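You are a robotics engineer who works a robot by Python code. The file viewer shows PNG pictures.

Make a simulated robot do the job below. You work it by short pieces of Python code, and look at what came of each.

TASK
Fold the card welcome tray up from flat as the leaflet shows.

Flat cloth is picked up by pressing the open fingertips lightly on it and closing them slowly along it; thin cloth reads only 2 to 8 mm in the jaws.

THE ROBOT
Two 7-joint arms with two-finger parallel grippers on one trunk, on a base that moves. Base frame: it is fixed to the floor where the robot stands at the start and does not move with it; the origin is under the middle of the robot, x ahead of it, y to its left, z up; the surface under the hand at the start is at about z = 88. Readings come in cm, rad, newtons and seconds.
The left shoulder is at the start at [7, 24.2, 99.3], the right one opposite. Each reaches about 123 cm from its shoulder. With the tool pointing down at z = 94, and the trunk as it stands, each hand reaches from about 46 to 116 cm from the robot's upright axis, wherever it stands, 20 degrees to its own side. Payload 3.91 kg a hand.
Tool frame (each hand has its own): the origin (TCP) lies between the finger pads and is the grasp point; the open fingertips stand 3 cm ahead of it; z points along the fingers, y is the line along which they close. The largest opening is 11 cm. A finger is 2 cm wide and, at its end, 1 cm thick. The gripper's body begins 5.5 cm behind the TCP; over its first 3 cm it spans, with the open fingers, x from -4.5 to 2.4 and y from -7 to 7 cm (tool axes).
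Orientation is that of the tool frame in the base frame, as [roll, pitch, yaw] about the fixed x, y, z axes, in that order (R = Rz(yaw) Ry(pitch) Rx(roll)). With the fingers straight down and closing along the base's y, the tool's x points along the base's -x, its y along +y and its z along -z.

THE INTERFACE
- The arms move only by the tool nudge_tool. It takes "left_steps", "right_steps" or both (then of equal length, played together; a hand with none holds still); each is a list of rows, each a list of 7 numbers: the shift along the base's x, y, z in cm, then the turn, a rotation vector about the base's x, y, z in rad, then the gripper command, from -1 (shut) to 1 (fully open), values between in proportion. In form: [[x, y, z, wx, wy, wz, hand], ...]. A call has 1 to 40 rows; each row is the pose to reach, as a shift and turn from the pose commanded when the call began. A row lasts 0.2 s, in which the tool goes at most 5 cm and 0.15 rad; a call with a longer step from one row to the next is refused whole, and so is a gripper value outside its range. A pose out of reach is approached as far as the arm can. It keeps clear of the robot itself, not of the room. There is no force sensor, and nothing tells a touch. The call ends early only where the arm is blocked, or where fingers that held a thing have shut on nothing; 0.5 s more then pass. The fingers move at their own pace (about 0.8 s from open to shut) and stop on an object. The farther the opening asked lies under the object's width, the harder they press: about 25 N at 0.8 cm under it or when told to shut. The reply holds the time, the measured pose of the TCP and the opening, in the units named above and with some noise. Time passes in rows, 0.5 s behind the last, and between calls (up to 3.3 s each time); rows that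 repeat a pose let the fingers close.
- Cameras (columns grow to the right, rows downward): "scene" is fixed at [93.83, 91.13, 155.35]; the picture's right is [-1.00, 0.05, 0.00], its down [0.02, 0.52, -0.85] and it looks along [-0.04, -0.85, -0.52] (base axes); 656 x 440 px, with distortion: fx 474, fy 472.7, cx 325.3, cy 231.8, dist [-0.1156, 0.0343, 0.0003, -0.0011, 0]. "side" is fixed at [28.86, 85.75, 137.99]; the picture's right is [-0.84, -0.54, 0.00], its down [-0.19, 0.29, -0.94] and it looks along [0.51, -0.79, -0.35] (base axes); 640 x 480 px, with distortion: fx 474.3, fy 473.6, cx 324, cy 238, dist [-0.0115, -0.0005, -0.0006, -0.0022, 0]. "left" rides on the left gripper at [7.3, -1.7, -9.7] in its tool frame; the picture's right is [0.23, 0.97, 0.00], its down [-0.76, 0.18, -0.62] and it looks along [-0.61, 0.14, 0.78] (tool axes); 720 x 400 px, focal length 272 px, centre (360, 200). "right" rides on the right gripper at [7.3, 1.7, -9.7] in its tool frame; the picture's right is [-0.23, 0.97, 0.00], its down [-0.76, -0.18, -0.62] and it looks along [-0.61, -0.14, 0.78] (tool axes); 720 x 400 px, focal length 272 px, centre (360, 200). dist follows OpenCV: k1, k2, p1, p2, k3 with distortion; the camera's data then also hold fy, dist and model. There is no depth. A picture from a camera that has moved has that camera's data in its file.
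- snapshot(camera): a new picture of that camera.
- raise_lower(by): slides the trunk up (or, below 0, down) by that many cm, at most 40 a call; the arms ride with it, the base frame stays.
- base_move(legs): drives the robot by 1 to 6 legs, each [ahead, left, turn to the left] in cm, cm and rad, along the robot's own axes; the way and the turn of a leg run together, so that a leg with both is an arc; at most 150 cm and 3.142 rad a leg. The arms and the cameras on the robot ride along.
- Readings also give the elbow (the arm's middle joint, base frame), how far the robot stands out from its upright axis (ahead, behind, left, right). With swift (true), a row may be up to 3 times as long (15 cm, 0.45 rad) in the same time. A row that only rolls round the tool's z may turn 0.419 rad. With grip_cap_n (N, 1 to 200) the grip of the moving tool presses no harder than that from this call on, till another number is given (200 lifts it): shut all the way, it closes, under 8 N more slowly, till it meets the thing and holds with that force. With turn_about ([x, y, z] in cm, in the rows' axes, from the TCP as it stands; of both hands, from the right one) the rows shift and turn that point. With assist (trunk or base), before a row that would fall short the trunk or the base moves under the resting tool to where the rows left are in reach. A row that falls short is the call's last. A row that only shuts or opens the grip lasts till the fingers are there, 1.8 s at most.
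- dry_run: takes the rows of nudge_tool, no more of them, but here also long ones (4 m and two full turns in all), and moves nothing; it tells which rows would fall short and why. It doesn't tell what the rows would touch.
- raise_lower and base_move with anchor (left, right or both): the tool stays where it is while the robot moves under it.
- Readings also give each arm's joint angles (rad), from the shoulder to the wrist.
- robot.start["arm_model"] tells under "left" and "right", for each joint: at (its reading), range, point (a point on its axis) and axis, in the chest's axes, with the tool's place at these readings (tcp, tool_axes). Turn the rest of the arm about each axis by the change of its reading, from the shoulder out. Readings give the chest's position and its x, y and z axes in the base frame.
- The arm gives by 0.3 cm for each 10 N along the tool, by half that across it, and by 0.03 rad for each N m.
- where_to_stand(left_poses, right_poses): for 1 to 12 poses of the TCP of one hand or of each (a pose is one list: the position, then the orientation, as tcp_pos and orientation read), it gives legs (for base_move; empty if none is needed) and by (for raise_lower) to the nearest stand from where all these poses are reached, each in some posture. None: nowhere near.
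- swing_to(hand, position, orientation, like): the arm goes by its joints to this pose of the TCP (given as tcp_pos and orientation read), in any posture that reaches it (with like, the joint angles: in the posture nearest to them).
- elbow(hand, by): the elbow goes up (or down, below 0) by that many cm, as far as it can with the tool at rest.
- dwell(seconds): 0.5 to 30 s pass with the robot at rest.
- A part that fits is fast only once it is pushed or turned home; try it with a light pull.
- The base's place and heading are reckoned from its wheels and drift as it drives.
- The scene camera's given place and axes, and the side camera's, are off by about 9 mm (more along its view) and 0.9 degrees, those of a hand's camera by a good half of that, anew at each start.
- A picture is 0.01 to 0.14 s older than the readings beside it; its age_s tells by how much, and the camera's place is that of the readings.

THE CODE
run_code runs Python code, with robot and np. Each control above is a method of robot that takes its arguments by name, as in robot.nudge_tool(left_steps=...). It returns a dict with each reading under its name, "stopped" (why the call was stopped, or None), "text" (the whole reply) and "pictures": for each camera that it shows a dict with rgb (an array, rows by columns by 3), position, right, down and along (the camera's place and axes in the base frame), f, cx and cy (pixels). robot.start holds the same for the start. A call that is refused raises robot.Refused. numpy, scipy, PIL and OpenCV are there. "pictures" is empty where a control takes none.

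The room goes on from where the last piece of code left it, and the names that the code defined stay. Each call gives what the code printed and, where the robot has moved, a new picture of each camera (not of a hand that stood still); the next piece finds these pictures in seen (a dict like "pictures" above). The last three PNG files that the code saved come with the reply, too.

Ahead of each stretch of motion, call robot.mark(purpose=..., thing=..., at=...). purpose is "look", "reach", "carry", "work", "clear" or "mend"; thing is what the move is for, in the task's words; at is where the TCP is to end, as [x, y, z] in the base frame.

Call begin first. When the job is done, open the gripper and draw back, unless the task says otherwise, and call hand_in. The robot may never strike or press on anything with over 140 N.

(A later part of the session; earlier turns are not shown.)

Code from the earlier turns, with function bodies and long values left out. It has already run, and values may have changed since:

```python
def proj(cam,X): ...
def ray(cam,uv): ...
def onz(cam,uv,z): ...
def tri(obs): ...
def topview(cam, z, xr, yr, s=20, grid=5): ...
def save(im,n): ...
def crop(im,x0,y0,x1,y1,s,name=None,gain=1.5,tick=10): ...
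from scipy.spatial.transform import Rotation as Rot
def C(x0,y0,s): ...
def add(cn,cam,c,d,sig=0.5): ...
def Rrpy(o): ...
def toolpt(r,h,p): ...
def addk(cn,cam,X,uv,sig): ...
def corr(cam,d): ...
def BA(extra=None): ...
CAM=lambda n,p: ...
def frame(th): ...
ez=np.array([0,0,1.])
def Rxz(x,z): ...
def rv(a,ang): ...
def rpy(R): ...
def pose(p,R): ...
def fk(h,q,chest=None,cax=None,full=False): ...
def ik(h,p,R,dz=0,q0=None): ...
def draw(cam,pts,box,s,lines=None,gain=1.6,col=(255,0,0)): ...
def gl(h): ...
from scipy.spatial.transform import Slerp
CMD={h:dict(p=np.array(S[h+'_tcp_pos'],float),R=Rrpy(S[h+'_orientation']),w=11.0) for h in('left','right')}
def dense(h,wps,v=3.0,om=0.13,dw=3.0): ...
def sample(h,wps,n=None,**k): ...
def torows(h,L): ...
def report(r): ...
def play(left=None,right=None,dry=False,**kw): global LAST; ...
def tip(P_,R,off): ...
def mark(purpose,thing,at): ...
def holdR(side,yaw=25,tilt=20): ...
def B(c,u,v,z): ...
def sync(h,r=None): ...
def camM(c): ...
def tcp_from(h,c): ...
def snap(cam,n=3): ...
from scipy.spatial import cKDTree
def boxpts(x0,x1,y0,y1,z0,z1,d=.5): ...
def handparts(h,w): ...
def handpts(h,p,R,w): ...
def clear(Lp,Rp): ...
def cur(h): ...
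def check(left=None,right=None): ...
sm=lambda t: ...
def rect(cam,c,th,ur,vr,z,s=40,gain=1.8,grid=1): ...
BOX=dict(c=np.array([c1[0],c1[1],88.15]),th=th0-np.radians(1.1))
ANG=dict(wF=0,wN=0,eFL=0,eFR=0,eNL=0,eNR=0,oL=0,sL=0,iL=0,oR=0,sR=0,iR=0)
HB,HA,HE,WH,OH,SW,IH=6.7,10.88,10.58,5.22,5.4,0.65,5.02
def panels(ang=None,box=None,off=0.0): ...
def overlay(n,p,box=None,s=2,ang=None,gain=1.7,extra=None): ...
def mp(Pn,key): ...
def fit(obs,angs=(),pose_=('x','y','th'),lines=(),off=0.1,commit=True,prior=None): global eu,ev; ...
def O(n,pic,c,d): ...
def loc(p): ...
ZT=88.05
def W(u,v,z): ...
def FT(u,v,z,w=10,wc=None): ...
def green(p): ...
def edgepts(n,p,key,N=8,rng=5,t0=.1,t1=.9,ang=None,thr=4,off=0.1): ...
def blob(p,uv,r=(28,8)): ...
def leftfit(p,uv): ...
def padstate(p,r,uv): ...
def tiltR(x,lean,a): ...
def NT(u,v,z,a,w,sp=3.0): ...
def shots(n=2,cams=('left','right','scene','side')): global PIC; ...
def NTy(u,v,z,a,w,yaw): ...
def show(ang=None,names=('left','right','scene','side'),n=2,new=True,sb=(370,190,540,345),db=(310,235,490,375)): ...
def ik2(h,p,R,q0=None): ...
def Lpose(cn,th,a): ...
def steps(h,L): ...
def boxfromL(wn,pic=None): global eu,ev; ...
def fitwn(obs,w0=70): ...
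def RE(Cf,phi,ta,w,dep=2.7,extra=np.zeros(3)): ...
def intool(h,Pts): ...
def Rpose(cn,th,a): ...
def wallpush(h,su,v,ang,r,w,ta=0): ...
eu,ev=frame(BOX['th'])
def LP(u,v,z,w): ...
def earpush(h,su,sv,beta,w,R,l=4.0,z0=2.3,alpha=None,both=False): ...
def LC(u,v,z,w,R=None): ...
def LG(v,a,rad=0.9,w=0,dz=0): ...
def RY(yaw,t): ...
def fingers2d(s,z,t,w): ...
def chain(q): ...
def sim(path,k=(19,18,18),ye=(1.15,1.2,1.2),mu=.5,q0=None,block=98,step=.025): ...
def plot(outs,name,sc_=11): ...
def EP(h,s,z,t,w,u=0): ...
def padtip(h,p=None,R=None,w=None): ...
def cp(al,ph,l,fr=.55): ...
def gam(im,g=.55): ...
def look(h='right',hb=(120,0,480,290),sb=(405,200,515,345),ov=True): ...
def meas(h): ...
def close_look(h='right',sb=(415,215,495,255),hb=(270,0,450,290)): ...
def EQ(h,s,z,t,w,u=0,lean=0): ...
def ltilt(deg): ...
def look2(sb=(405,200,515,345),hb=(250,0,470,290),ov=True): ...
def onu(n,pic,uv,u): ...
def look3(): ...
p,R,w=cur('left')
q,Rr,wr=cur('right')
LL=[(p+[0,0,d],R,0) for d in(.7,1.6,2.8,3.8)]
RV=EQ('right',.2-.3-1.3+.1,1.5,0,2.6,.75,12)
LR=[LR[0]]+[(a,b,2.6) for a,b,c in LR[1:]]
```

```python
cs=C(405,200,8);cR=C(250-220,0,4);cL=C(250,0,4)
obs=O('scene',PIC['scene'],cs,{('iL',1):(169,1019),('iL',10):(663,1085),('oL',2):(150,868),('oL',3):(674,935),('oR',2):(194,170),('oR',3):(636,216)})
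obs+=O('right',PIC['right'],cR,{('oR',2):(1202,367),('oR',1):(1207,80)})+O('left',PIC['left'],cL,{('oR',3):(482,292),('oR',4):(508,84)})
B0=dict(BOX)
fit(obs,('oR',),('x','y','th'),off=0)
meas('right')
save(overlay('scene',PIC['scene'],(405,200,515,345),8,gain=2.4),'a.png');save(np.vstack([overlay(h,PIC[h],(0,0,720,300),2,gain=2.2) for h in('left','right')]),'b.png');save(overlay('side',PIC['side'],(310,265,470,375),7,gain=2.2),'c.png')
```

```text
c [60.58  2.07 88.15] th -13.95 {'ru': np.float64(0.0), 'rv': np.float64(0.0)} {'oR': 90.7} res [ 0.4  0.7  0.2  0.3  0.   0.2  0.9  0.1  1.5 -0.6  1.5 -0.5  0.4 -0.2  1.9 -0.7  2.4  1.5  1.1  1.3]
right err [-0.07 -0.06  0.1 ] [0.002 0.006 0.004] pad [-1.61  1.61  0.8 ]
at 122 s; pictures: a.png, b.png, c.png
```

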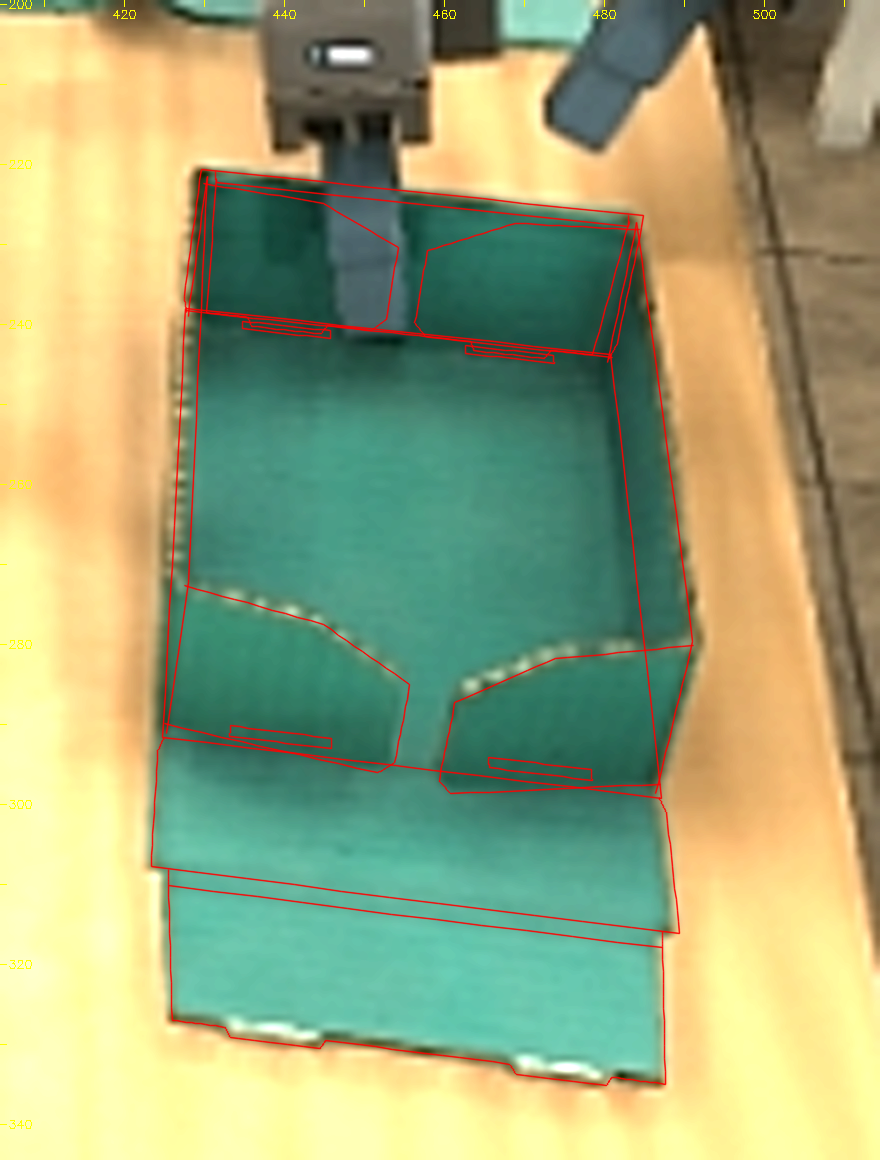

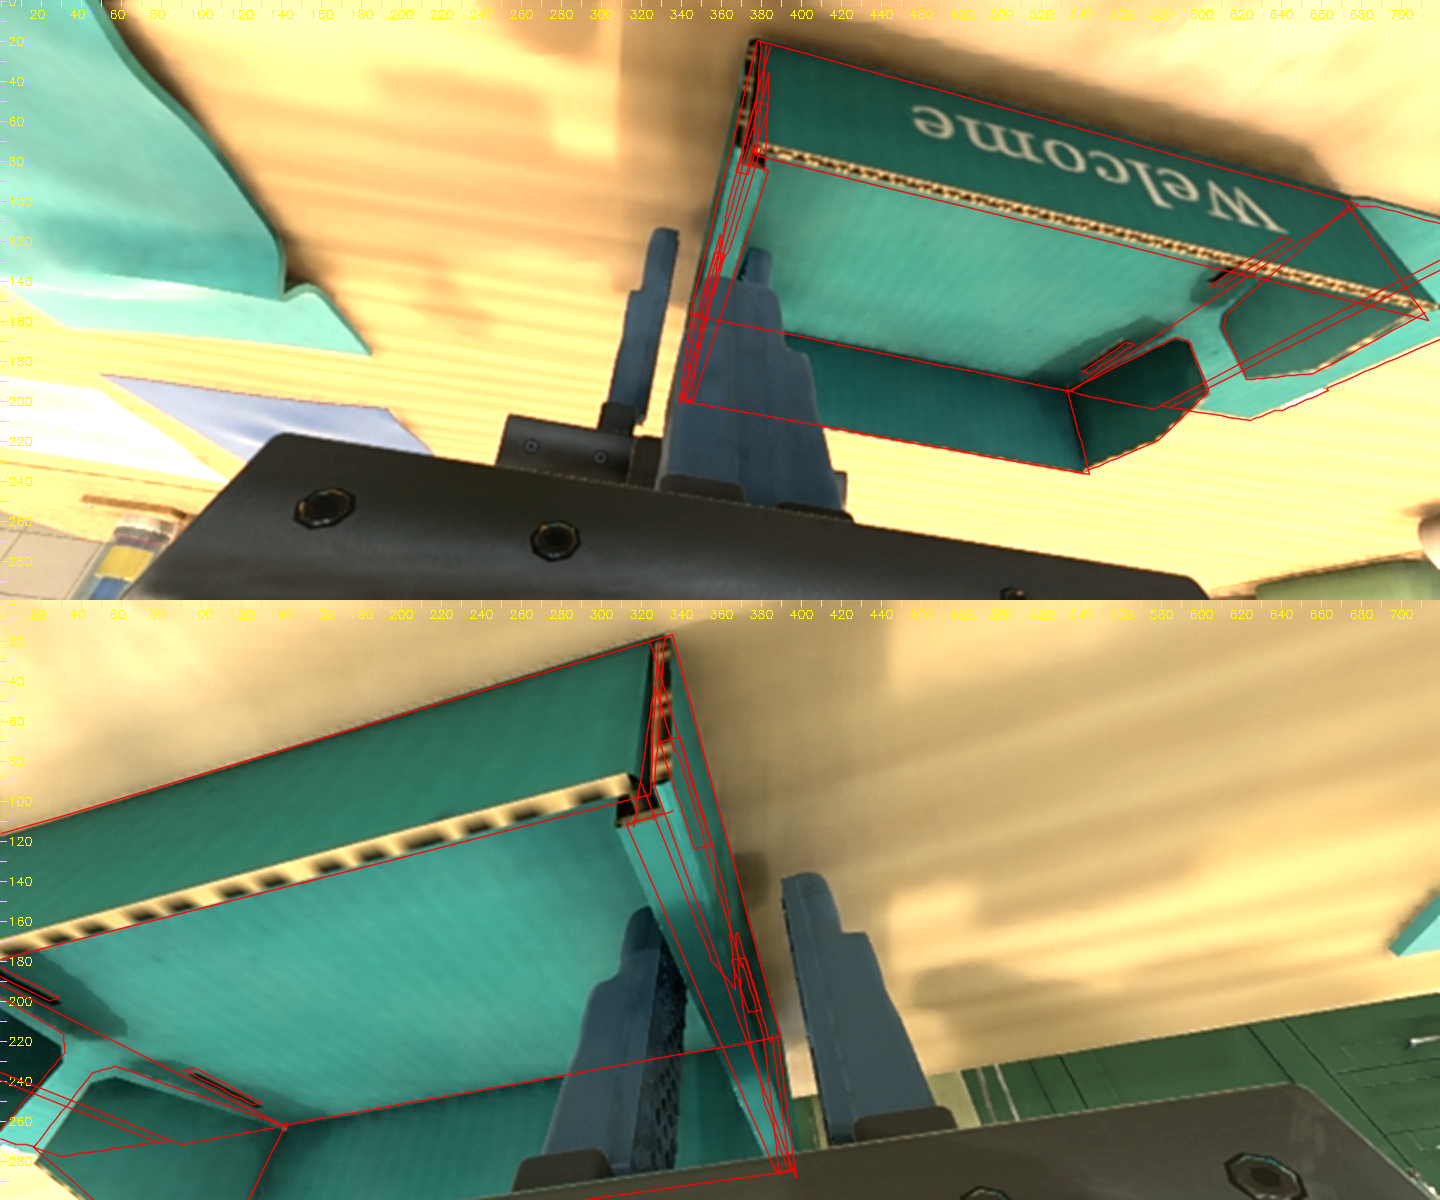

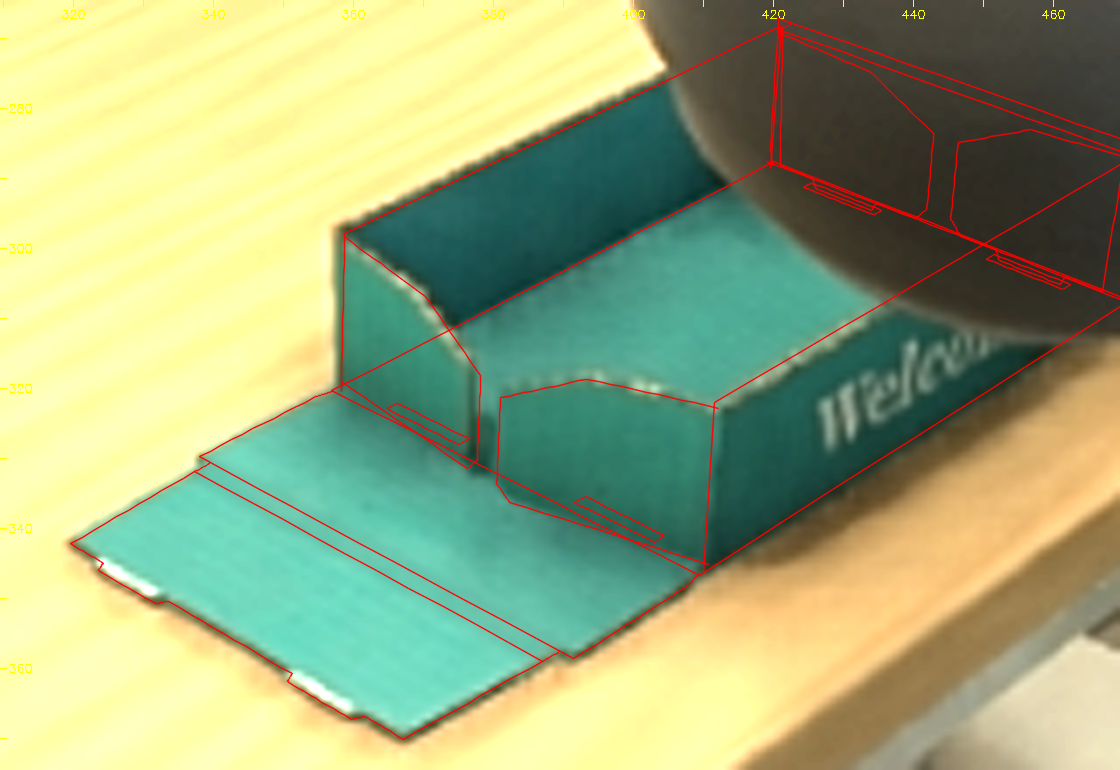

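```python
def traypts(ang=None):
    out=[]
    for k,v in panels(ang).items():
        if k.startswith('slot'): continue
        c=v.mean(0);V=np.vstack([v,v[:1]])
        for a,b in zip(V[:-1],V[1:]):
            E=np.linspace(a,b,int(np.linalg.norm(b-a)/.3)+2)
            out+=[c+(E-c)*f for f in np.linspace(.1,1,10)]
    return np.vstack(out)
ANG.update(wF=88,wN=87,oR=90);TP=traypts()
RG=EQ('right',-.3,1.55,0,0,.8,12);RG=(RG[0],RG[1],.4)
piv=W(0,-HA-.12,0)
def tipped(a):
    Rt=rv(eu,a);dz=ez*.3*min(1,a/3);return (piv+Rt@(RG[0]-piv)+dz,Rt@RG[1],RG[2]),(TP-piv)@Rt.T+piv+dz
UL=-.75
p,R,w=cur('left');E1=EQ('left',13.0,7.6,45,0,UL);E2=EQ('left',8.1,1.35,45,0,UL)
Rm=Slerp([0,1],Rot.from_matrix([R,E1[1]]))(.15).as_matrix()
LL=sample('left',[LC(-4.2,-1,9,0,Rm),(*E1,4.0)],v=3.4);n1=len(LL)
CMD0=dict(CMD['left']);CMD['left']=dict(p=E1[0],R=E1[1],w=0)
LL+=sample('left',[EQ('left',13.0,4.6,45,0,UL),EQ('left',11.3,2.2,45,0,UL),E2],v=1.25);CMD['left']=CMD0
n=len(LL);A=np.interp(np.arange(n),[n1-4,n-2],[0,13]);T=[tipped(a) for a in A];LR=[t[0] for t in T]
print(n1,n,steps('left',LL),steps('right',LR));check(LL,LR)
print('left-tray',np.round([cKDTree(t[1]).query(handpts('left',*l))[0].min() for l,t in zip(LL,T)],1))
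for l in LL[n1-1:]:
    H=handpts('left',*l);m=H[:,2]<ZT+7;print(np.round(H[m][H[m][:,1].argmax()],1) if m.any() else None,end=' ')
print();print(ik2('left',*E1[:2]),ik2('left',*E2[:2]))
r=play(LL,LR,dry=True)
pL=[(8.1,-5.5,45,0),(8.1,1.35,45,0),(7.3,3.6,45,0),(5.5,5.9,45,0),(3.2,7.4,44,0),(.6,8.0,42,1.5),(-1.3,7.9,38,3),(-2.5,7.3,35,4),(-3,6.4,31,4.4),(-2.95,5.6,28,4.4),(-2.45,4.1,19,3.5)]
plot([sim(pL,k=k,mu=m,ye=y,block=93) for k,m,y in[((19,18,18),.7,(.5,.8,.8)),((19,18,18),1,(.5,.5,.5)),((19,18,18),.7,(.9,.9,.9))]],'a.png')
```

```text
10 18 (np.float64(3.8345991355049023), np.float64(0.10439600719946442)) (np.float64(0.17314931551712295), np.float64(0.022689280275926326))
hand gap [ 1.9  1.9  2.7  4.7  7.3 11.2 15.4 20.  23.8 27.6 28.  28.5 28.7 28.5 28.4 27.8 27.1 26. ]
lowest [np.float64(0.76), np.float64(1.44)]
left-tray [3.6 3.7 3.7 3.8 3.9 2.8 3.3 5.3 5.3 5.  3.5 2.3 1.1 1.5 1.9 2.  2.1 1.5]
None [65.1 27.3 94.9] [66.  37.  94.8] [66.2 37.7 94.7] [66.3 38.  94.8] [66.3 38.  94.5] [66.  36.9 94.1] [65.7 35.9 93.8] [65.5 34.8 93.5] 
(array([ 1.13,  0.84, -0.9 ,  1.55, -1.14,  1.58, -2.7 ]), np.float64(0.3), array([26., 63., 97.])) (array([ 1.03,  0.79, -0.87,  1.6 , -1.23,  1.52, -2.68]), np.float64(0.32), array([26., 61., 93.]))
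18 rows; every row is in reach
at 122 s; pictures: scene, side, a.png
```

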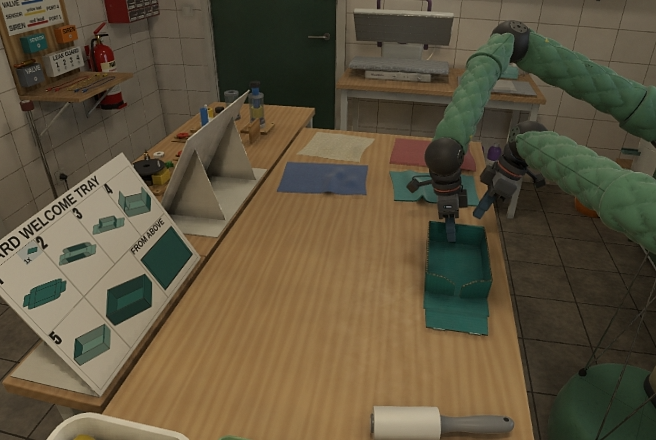

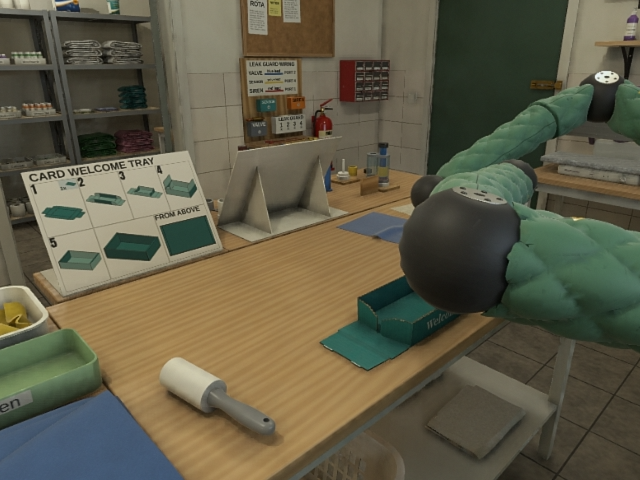

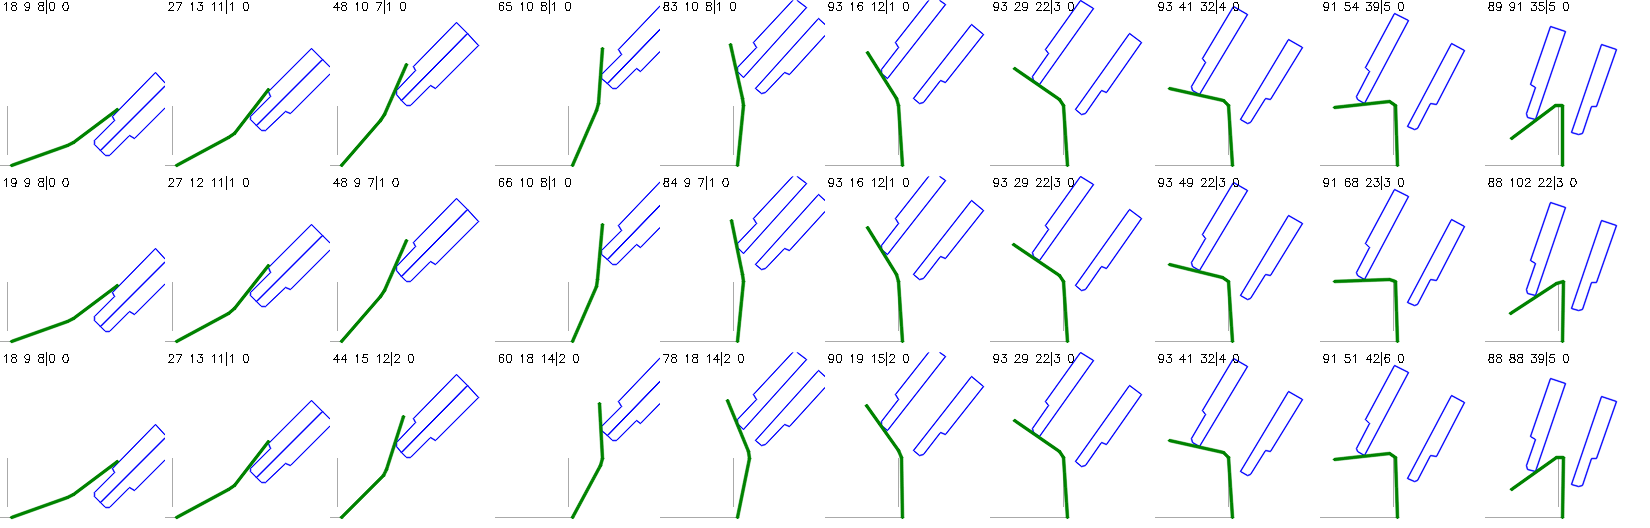

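```python
E1=EQ('left',13.0,7.2,42,0,UL)
LL=sample('left',[LC(-4.4,-1,9,0,Rm),(*E1,3.8),(*EQ('left',13.3,5,45,0,UL),1.5),(*EQ('left',12.9,3.2,45,0,UL),.9)],v=3.2)
n=len(LL)+2;A=np.interp(np.arange(n),[8,n-1],[0,12.5]);T=[tipped(a) for a in A];LR=[t[0] for t in T];LL+=[LL[-1]]*2
print(n,steps('left',LL),steps('right',LR));check(LL,LR)
d=[cKDTree(t[1]).query(handpts('left',*l))[0].min() for l,t in zip(LL,T)];print('left-tray',np.round(d,1))
if min(d)>1:
    mark('reach','left end wall',LL[-1][0]);play(LL,LR)
    BOXF=dict(BOX)
    def settip(a):
        BOX['c']=piv+rv(eu,a)@(BOXF['c']-piv)+ez*.3*min(1,a/3);BOX['ru']=np.radians(a)
    settip(12.5);show(sb=(380,190,550,345));BOX.update(BOXF)
```

```text
16 (np.float64(3.7231240590449337), np.float64(0.09519649992942145)) (np.float64(0.23738501347430616), np.float64(0.03116659378561305))
hand gap [ 2.   2.   2.6  4.6  6.6 10.1 14.1 18.2 22.3 26.1 27.8 28.6 28.9 29.3 29.7 30.1]
lowest [np.float64(2.61), np.float64(1.44)]
left-tray [3.6 3.6 3.6 3.6 3.7 2.9 2.8 4.6 6.8 5.6 4.1 2.6 1.5 2.1 2.9 3.6]
left [66.18, 27.28, 93.32] err(u,v,z) [ 0.11 -0.08 -0.15] rot [-0.004  0.    -0.003] w 0.0 q [ 1.45  0.94 -1.47  1.54 -0.89  1.32 -2.89] elb [ 25.  66. 108.]
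right [59.11, -9.52, 92.86] err(u,v,z) [-0.06 -0.02 -0.06] rot [0.001 0.011 0.008] w 0.91 q [ 1.98  0.61 -2.13  1.78 -0.98  1.09  1.1 ] elb [ 33. -53. 128.]
t 126.2 stopped None
at 126 s; pictures: scene, right, left, side, a.png, b.png
```

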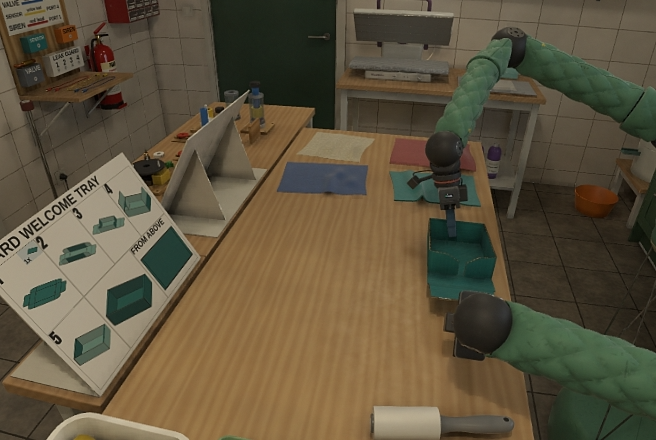

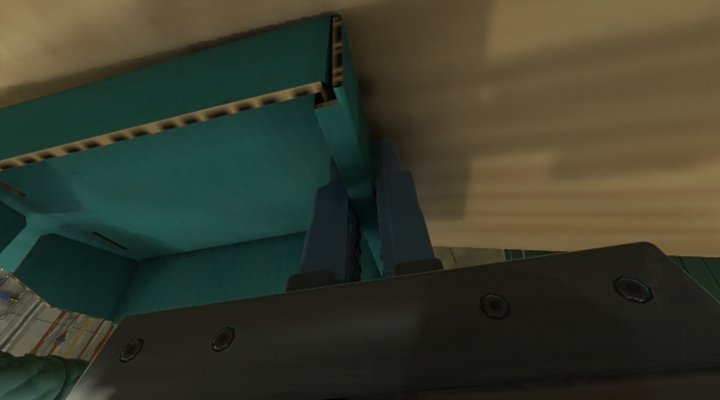

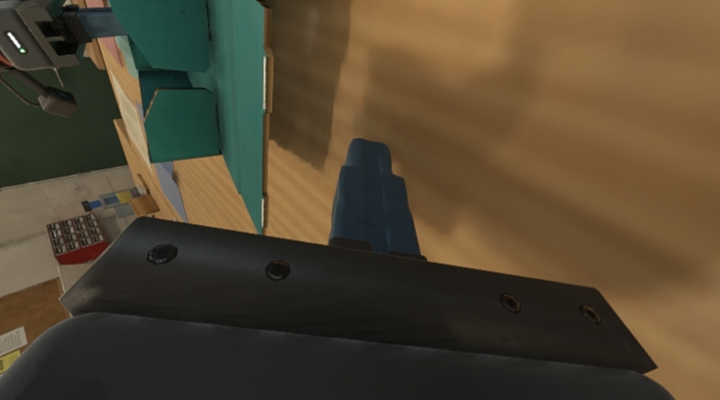

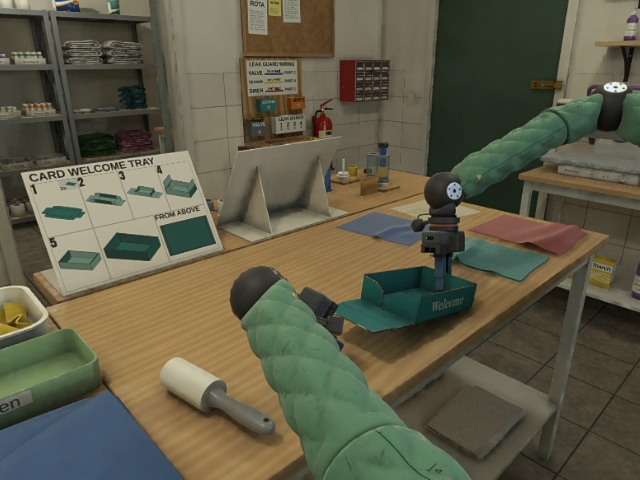

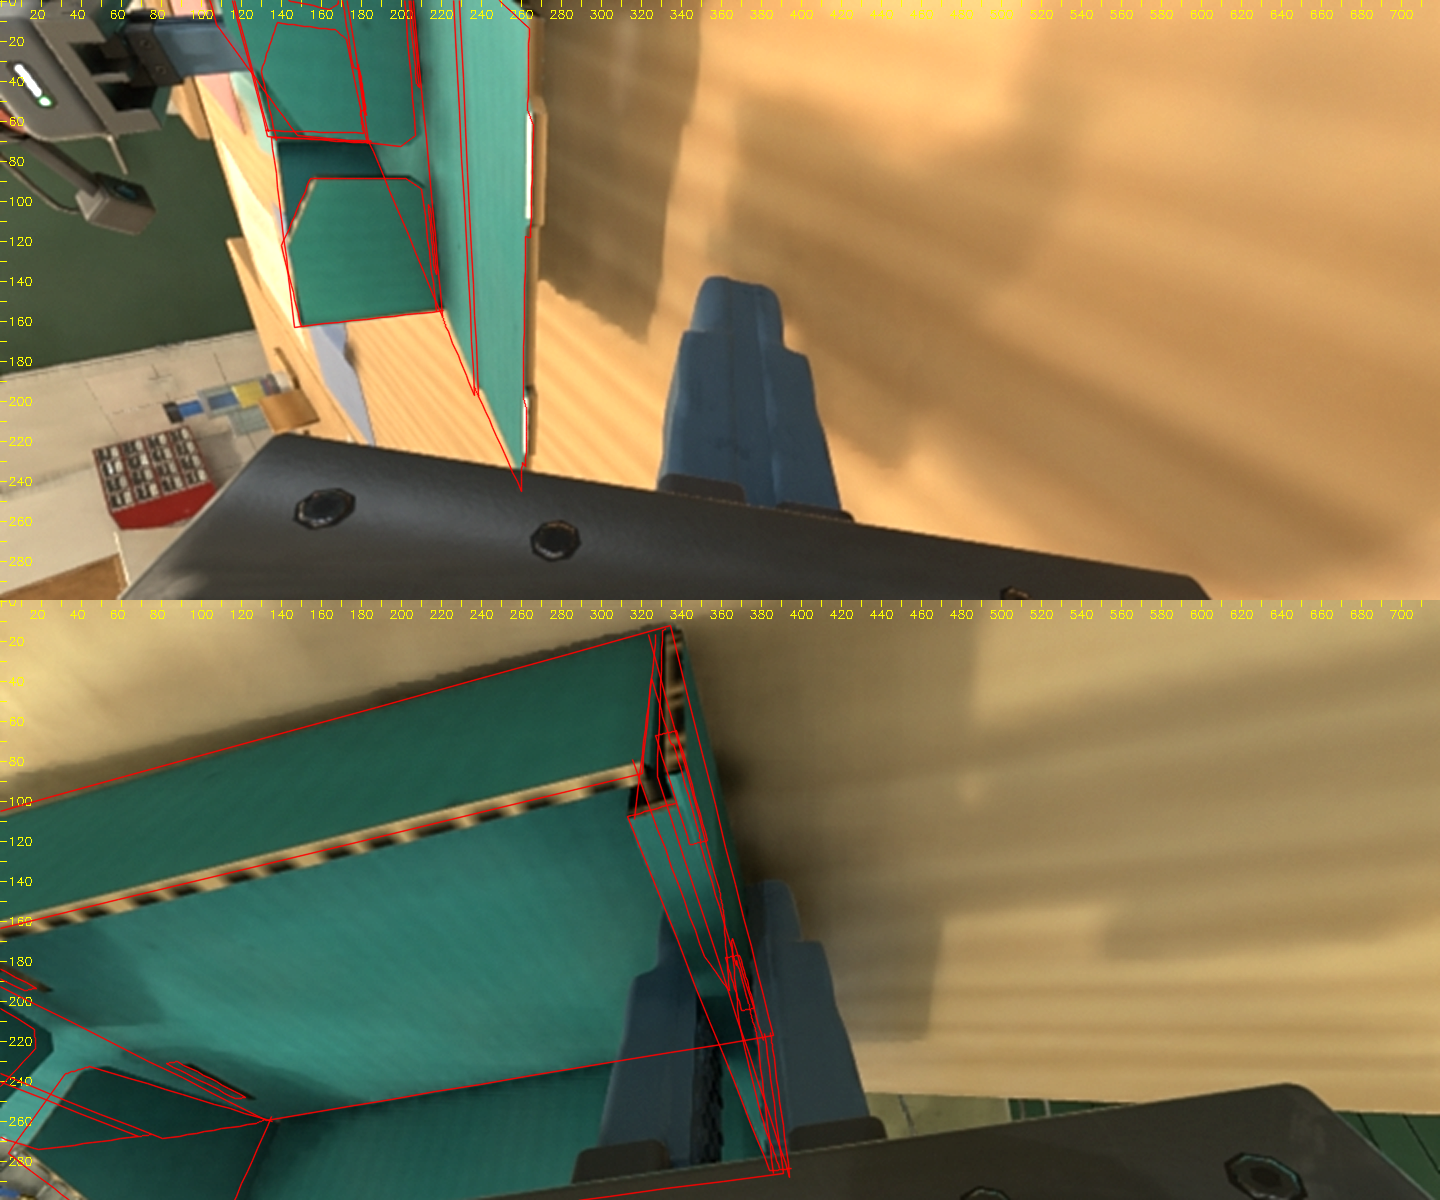

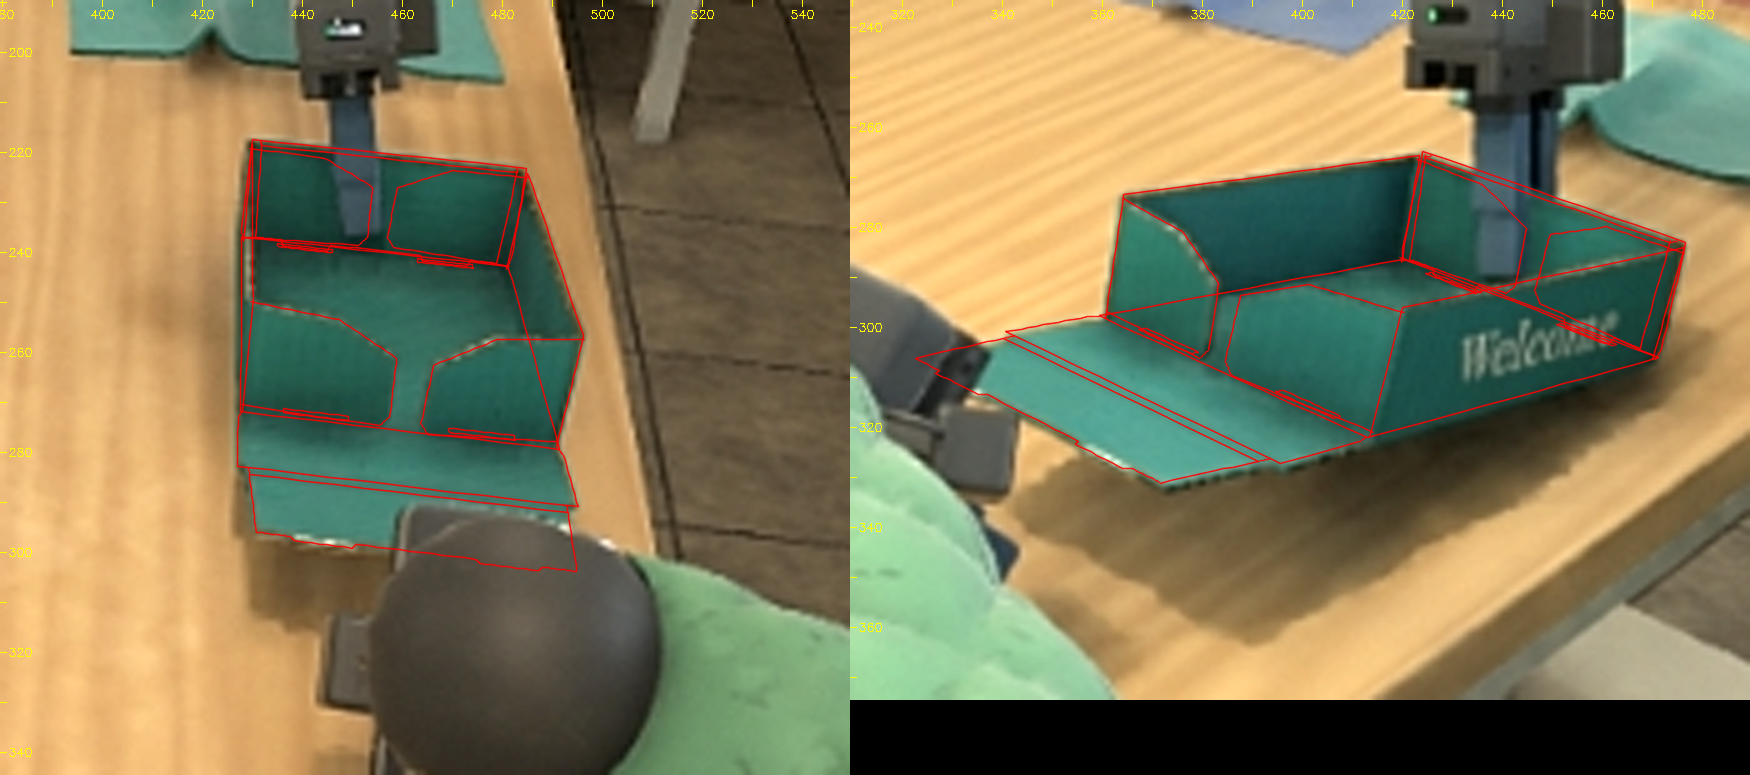

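```python
LL=sample('left',[EQ('left',9.0,3.7,45,0,UL)],n=3);LR=[(*tipped(12.5)[0][:2],0)]*3
for f in np.linspace(0,1,8)[1:]:
    g=f**1.5;LL.append(EQ('left',9.0-2.6*g,3.7-.7*g,45,0,UL));LR.append((*tipped(12.5*(1-f))[0][:2],0))
print(steps('left',LL),steps('right',LR));check(LL,LR);r=play(LL,LR,dry=True)
if 'every row is in reach' in r['text']:
    mark('work','left end wall',LL[-1][0]);play(LL,LR)
    ANG.update(oL=29,sL=13,iL=11);show(sb=(380,190,550,345))
```

```text
(np.float64(1.3106402167558349), np.float64(4.5757644446817245e-17)) (np.float64(0.23738501347430616), np.float64(0.03116659378561305))
hand gap [28.8 27.5 26.2 25.7 25.1 24.4 23.7 22.9 22.1 21.2]
lowest [np.float64(2.41), np.float64(1.44)]
10 rows; every row is in reach
left [64.47, 21.14, 93.19] err(u,v,z) [-0.07  0.04 -0.08] rot [-0.004  0.002 -0.001] w 0.0 q [ 1.44  0.9  -1.46  1.62 -0.93  1.24 -2.79] elb [ 27.  64. 107.]
right [59.35, -8.69, 92.66] err(u,v,z) [-0.02 -0.16  0.03] rot [0.006 0.009 0.008] w 0.91 q [ 2.02  0.5  -2.18  1.72 -1.    1.22  1.18] elb [ 35. -48. 131.]
t 128.4 stopped None
at 128 s; pictures: scene, right, left, side, a.png, b.png
```

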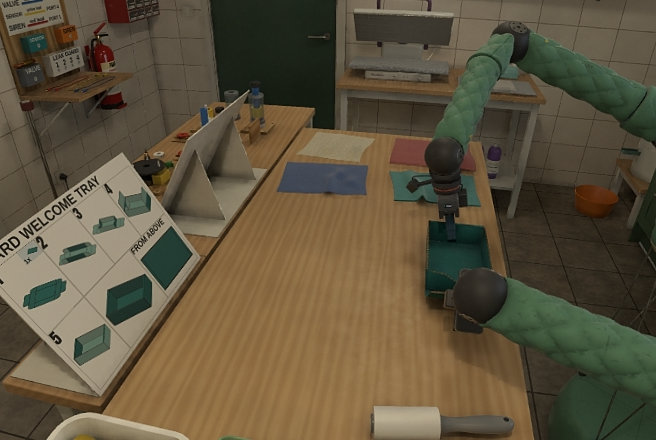

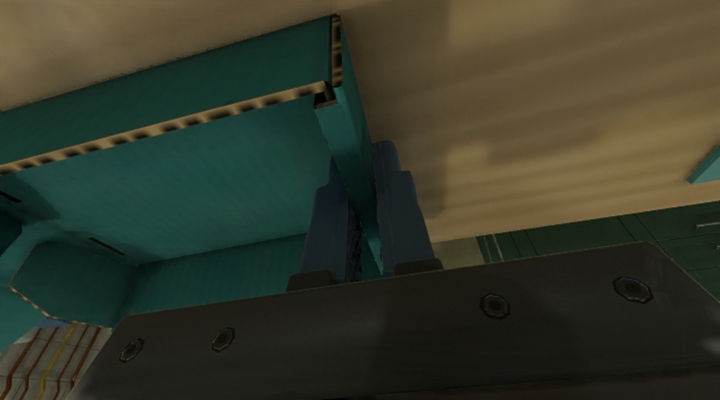

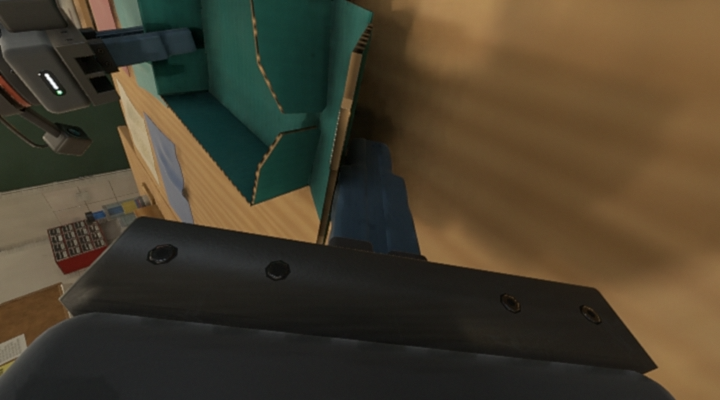

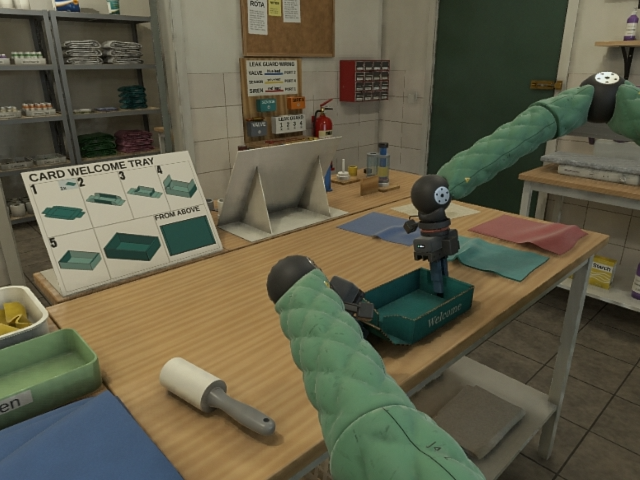

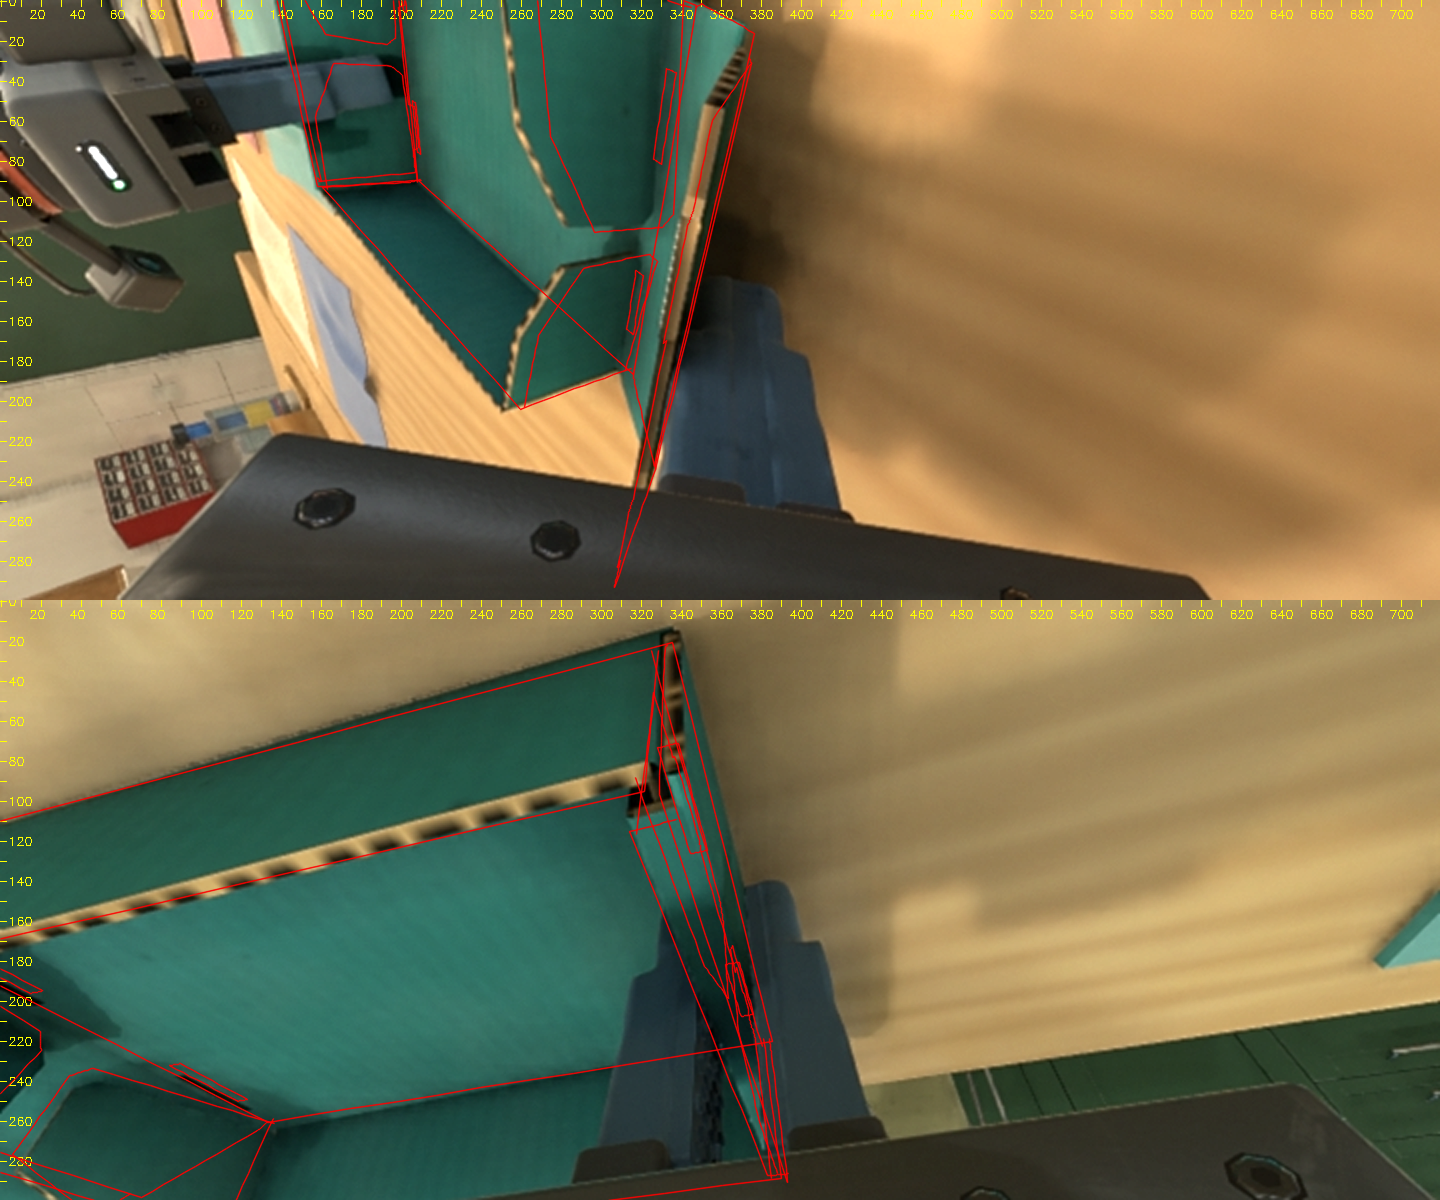

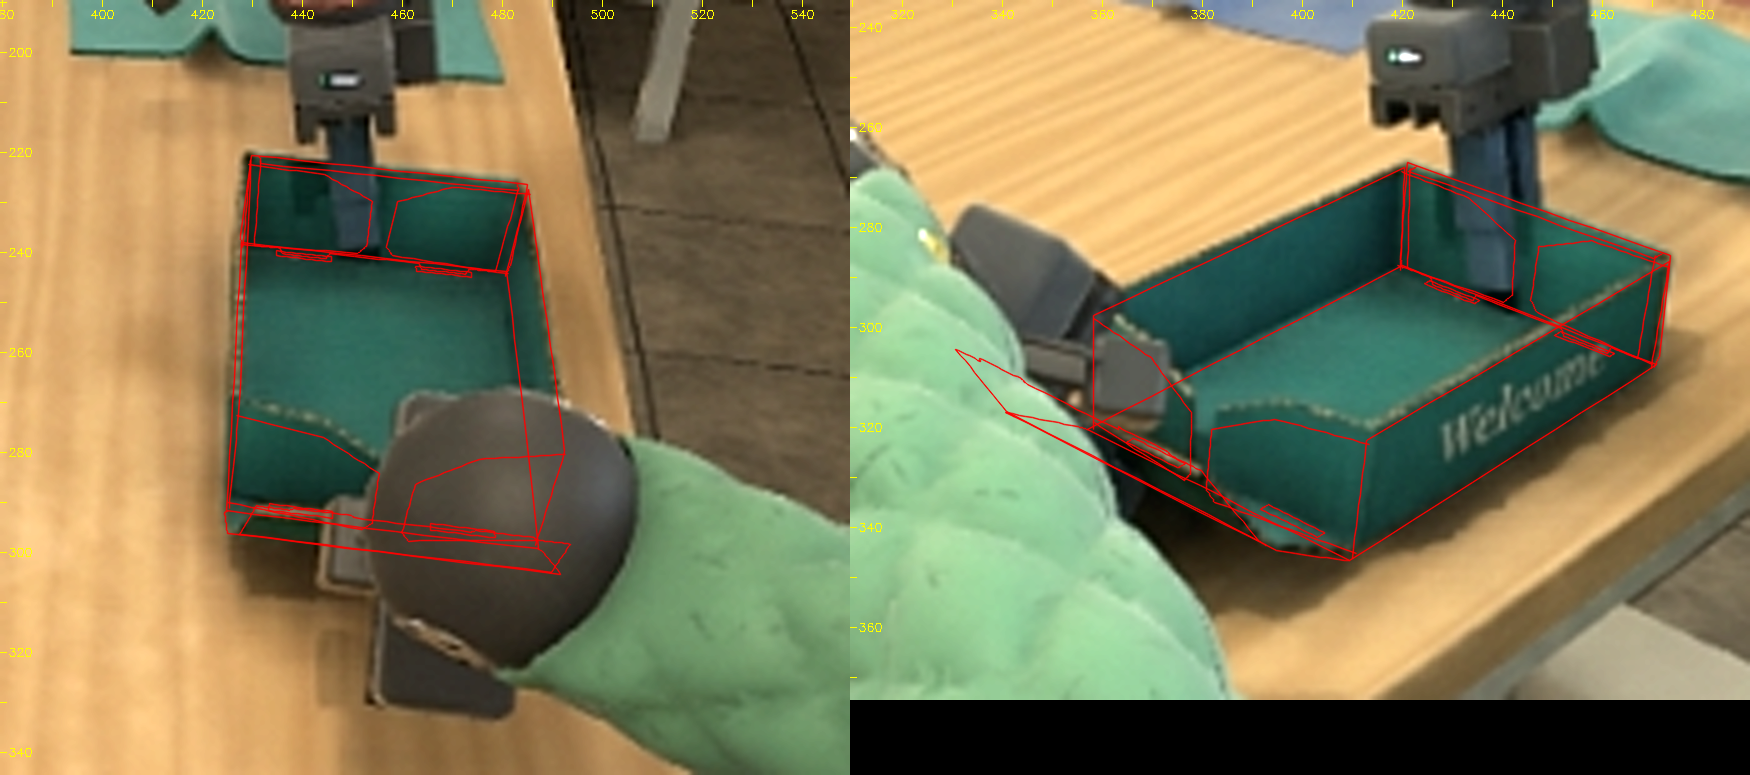

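```python
wp=[EQ('left',*p,UL) for p in[(4.9,5.2,45,0),(3.0,7.2,44,0),(.6,8.15,42,1.5),(-1.3,8.0,38,3),(-2.5,7.3,35,4.1),(-3.0,6.35,31,4.5)]]
LL=sample('left',wp,v=.9);print(len(LL),steps('left',LL));check(LL,None);r=play(LL,None,dry=True)
if 'every row is in reach' in r['text']:
    mark('work','left end wall',LL[-1][0]);play(LL,None)
    ANG.update(oL=91,sL=68,iL=6,eFL=90,eNL=90);shots(2);show(sb=(380,190,550,345));meas('left');meas('right')
```

```text
13 (np.float64(0.8522875240690823), np.float64(0.06444754529132916))
hand gap [20.5 19.9 19.3 18.6 17.9 17.2 16.3 15.2 14.2 13.1 12.1 11.4 11.2]
lowest [np.float64(3.12), np.float64(1.44)]
13 rows; every row is in reach
left [62.4, 13.08, 95.96] err(u,v,z) [-0.14 -0.23  0.05] rot [-0.007 -0.002  0.003] w 4.56 q [ 1.59  0.8  -1.56  1.72 -1.13  1.24 -2.53] elb [ 31.  60. 112.]
right [59.3, -8.68, 92.65] err(u,v,z) [-0.08 -0.16  0.02] rot [-0.004  0.009  0.007] w 0.91 q [ 2.03  0.49 -2.19  1.72 -0.99  1.22  1.18] elb [ 35. -47. 131.]
t 131.4 stopped None
left err [ 0.12 -0.06  0.14] [-0.007 -0.004  0.002] pad [-3.07  6.51 -0.62]
right err [ 0.04 -0.16 -0.01] [-0.002  0.005  0.007] pad [-0.13  1.54  0.82]
at 131 s; pictures: scene, left, side, a.png, b.png
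```

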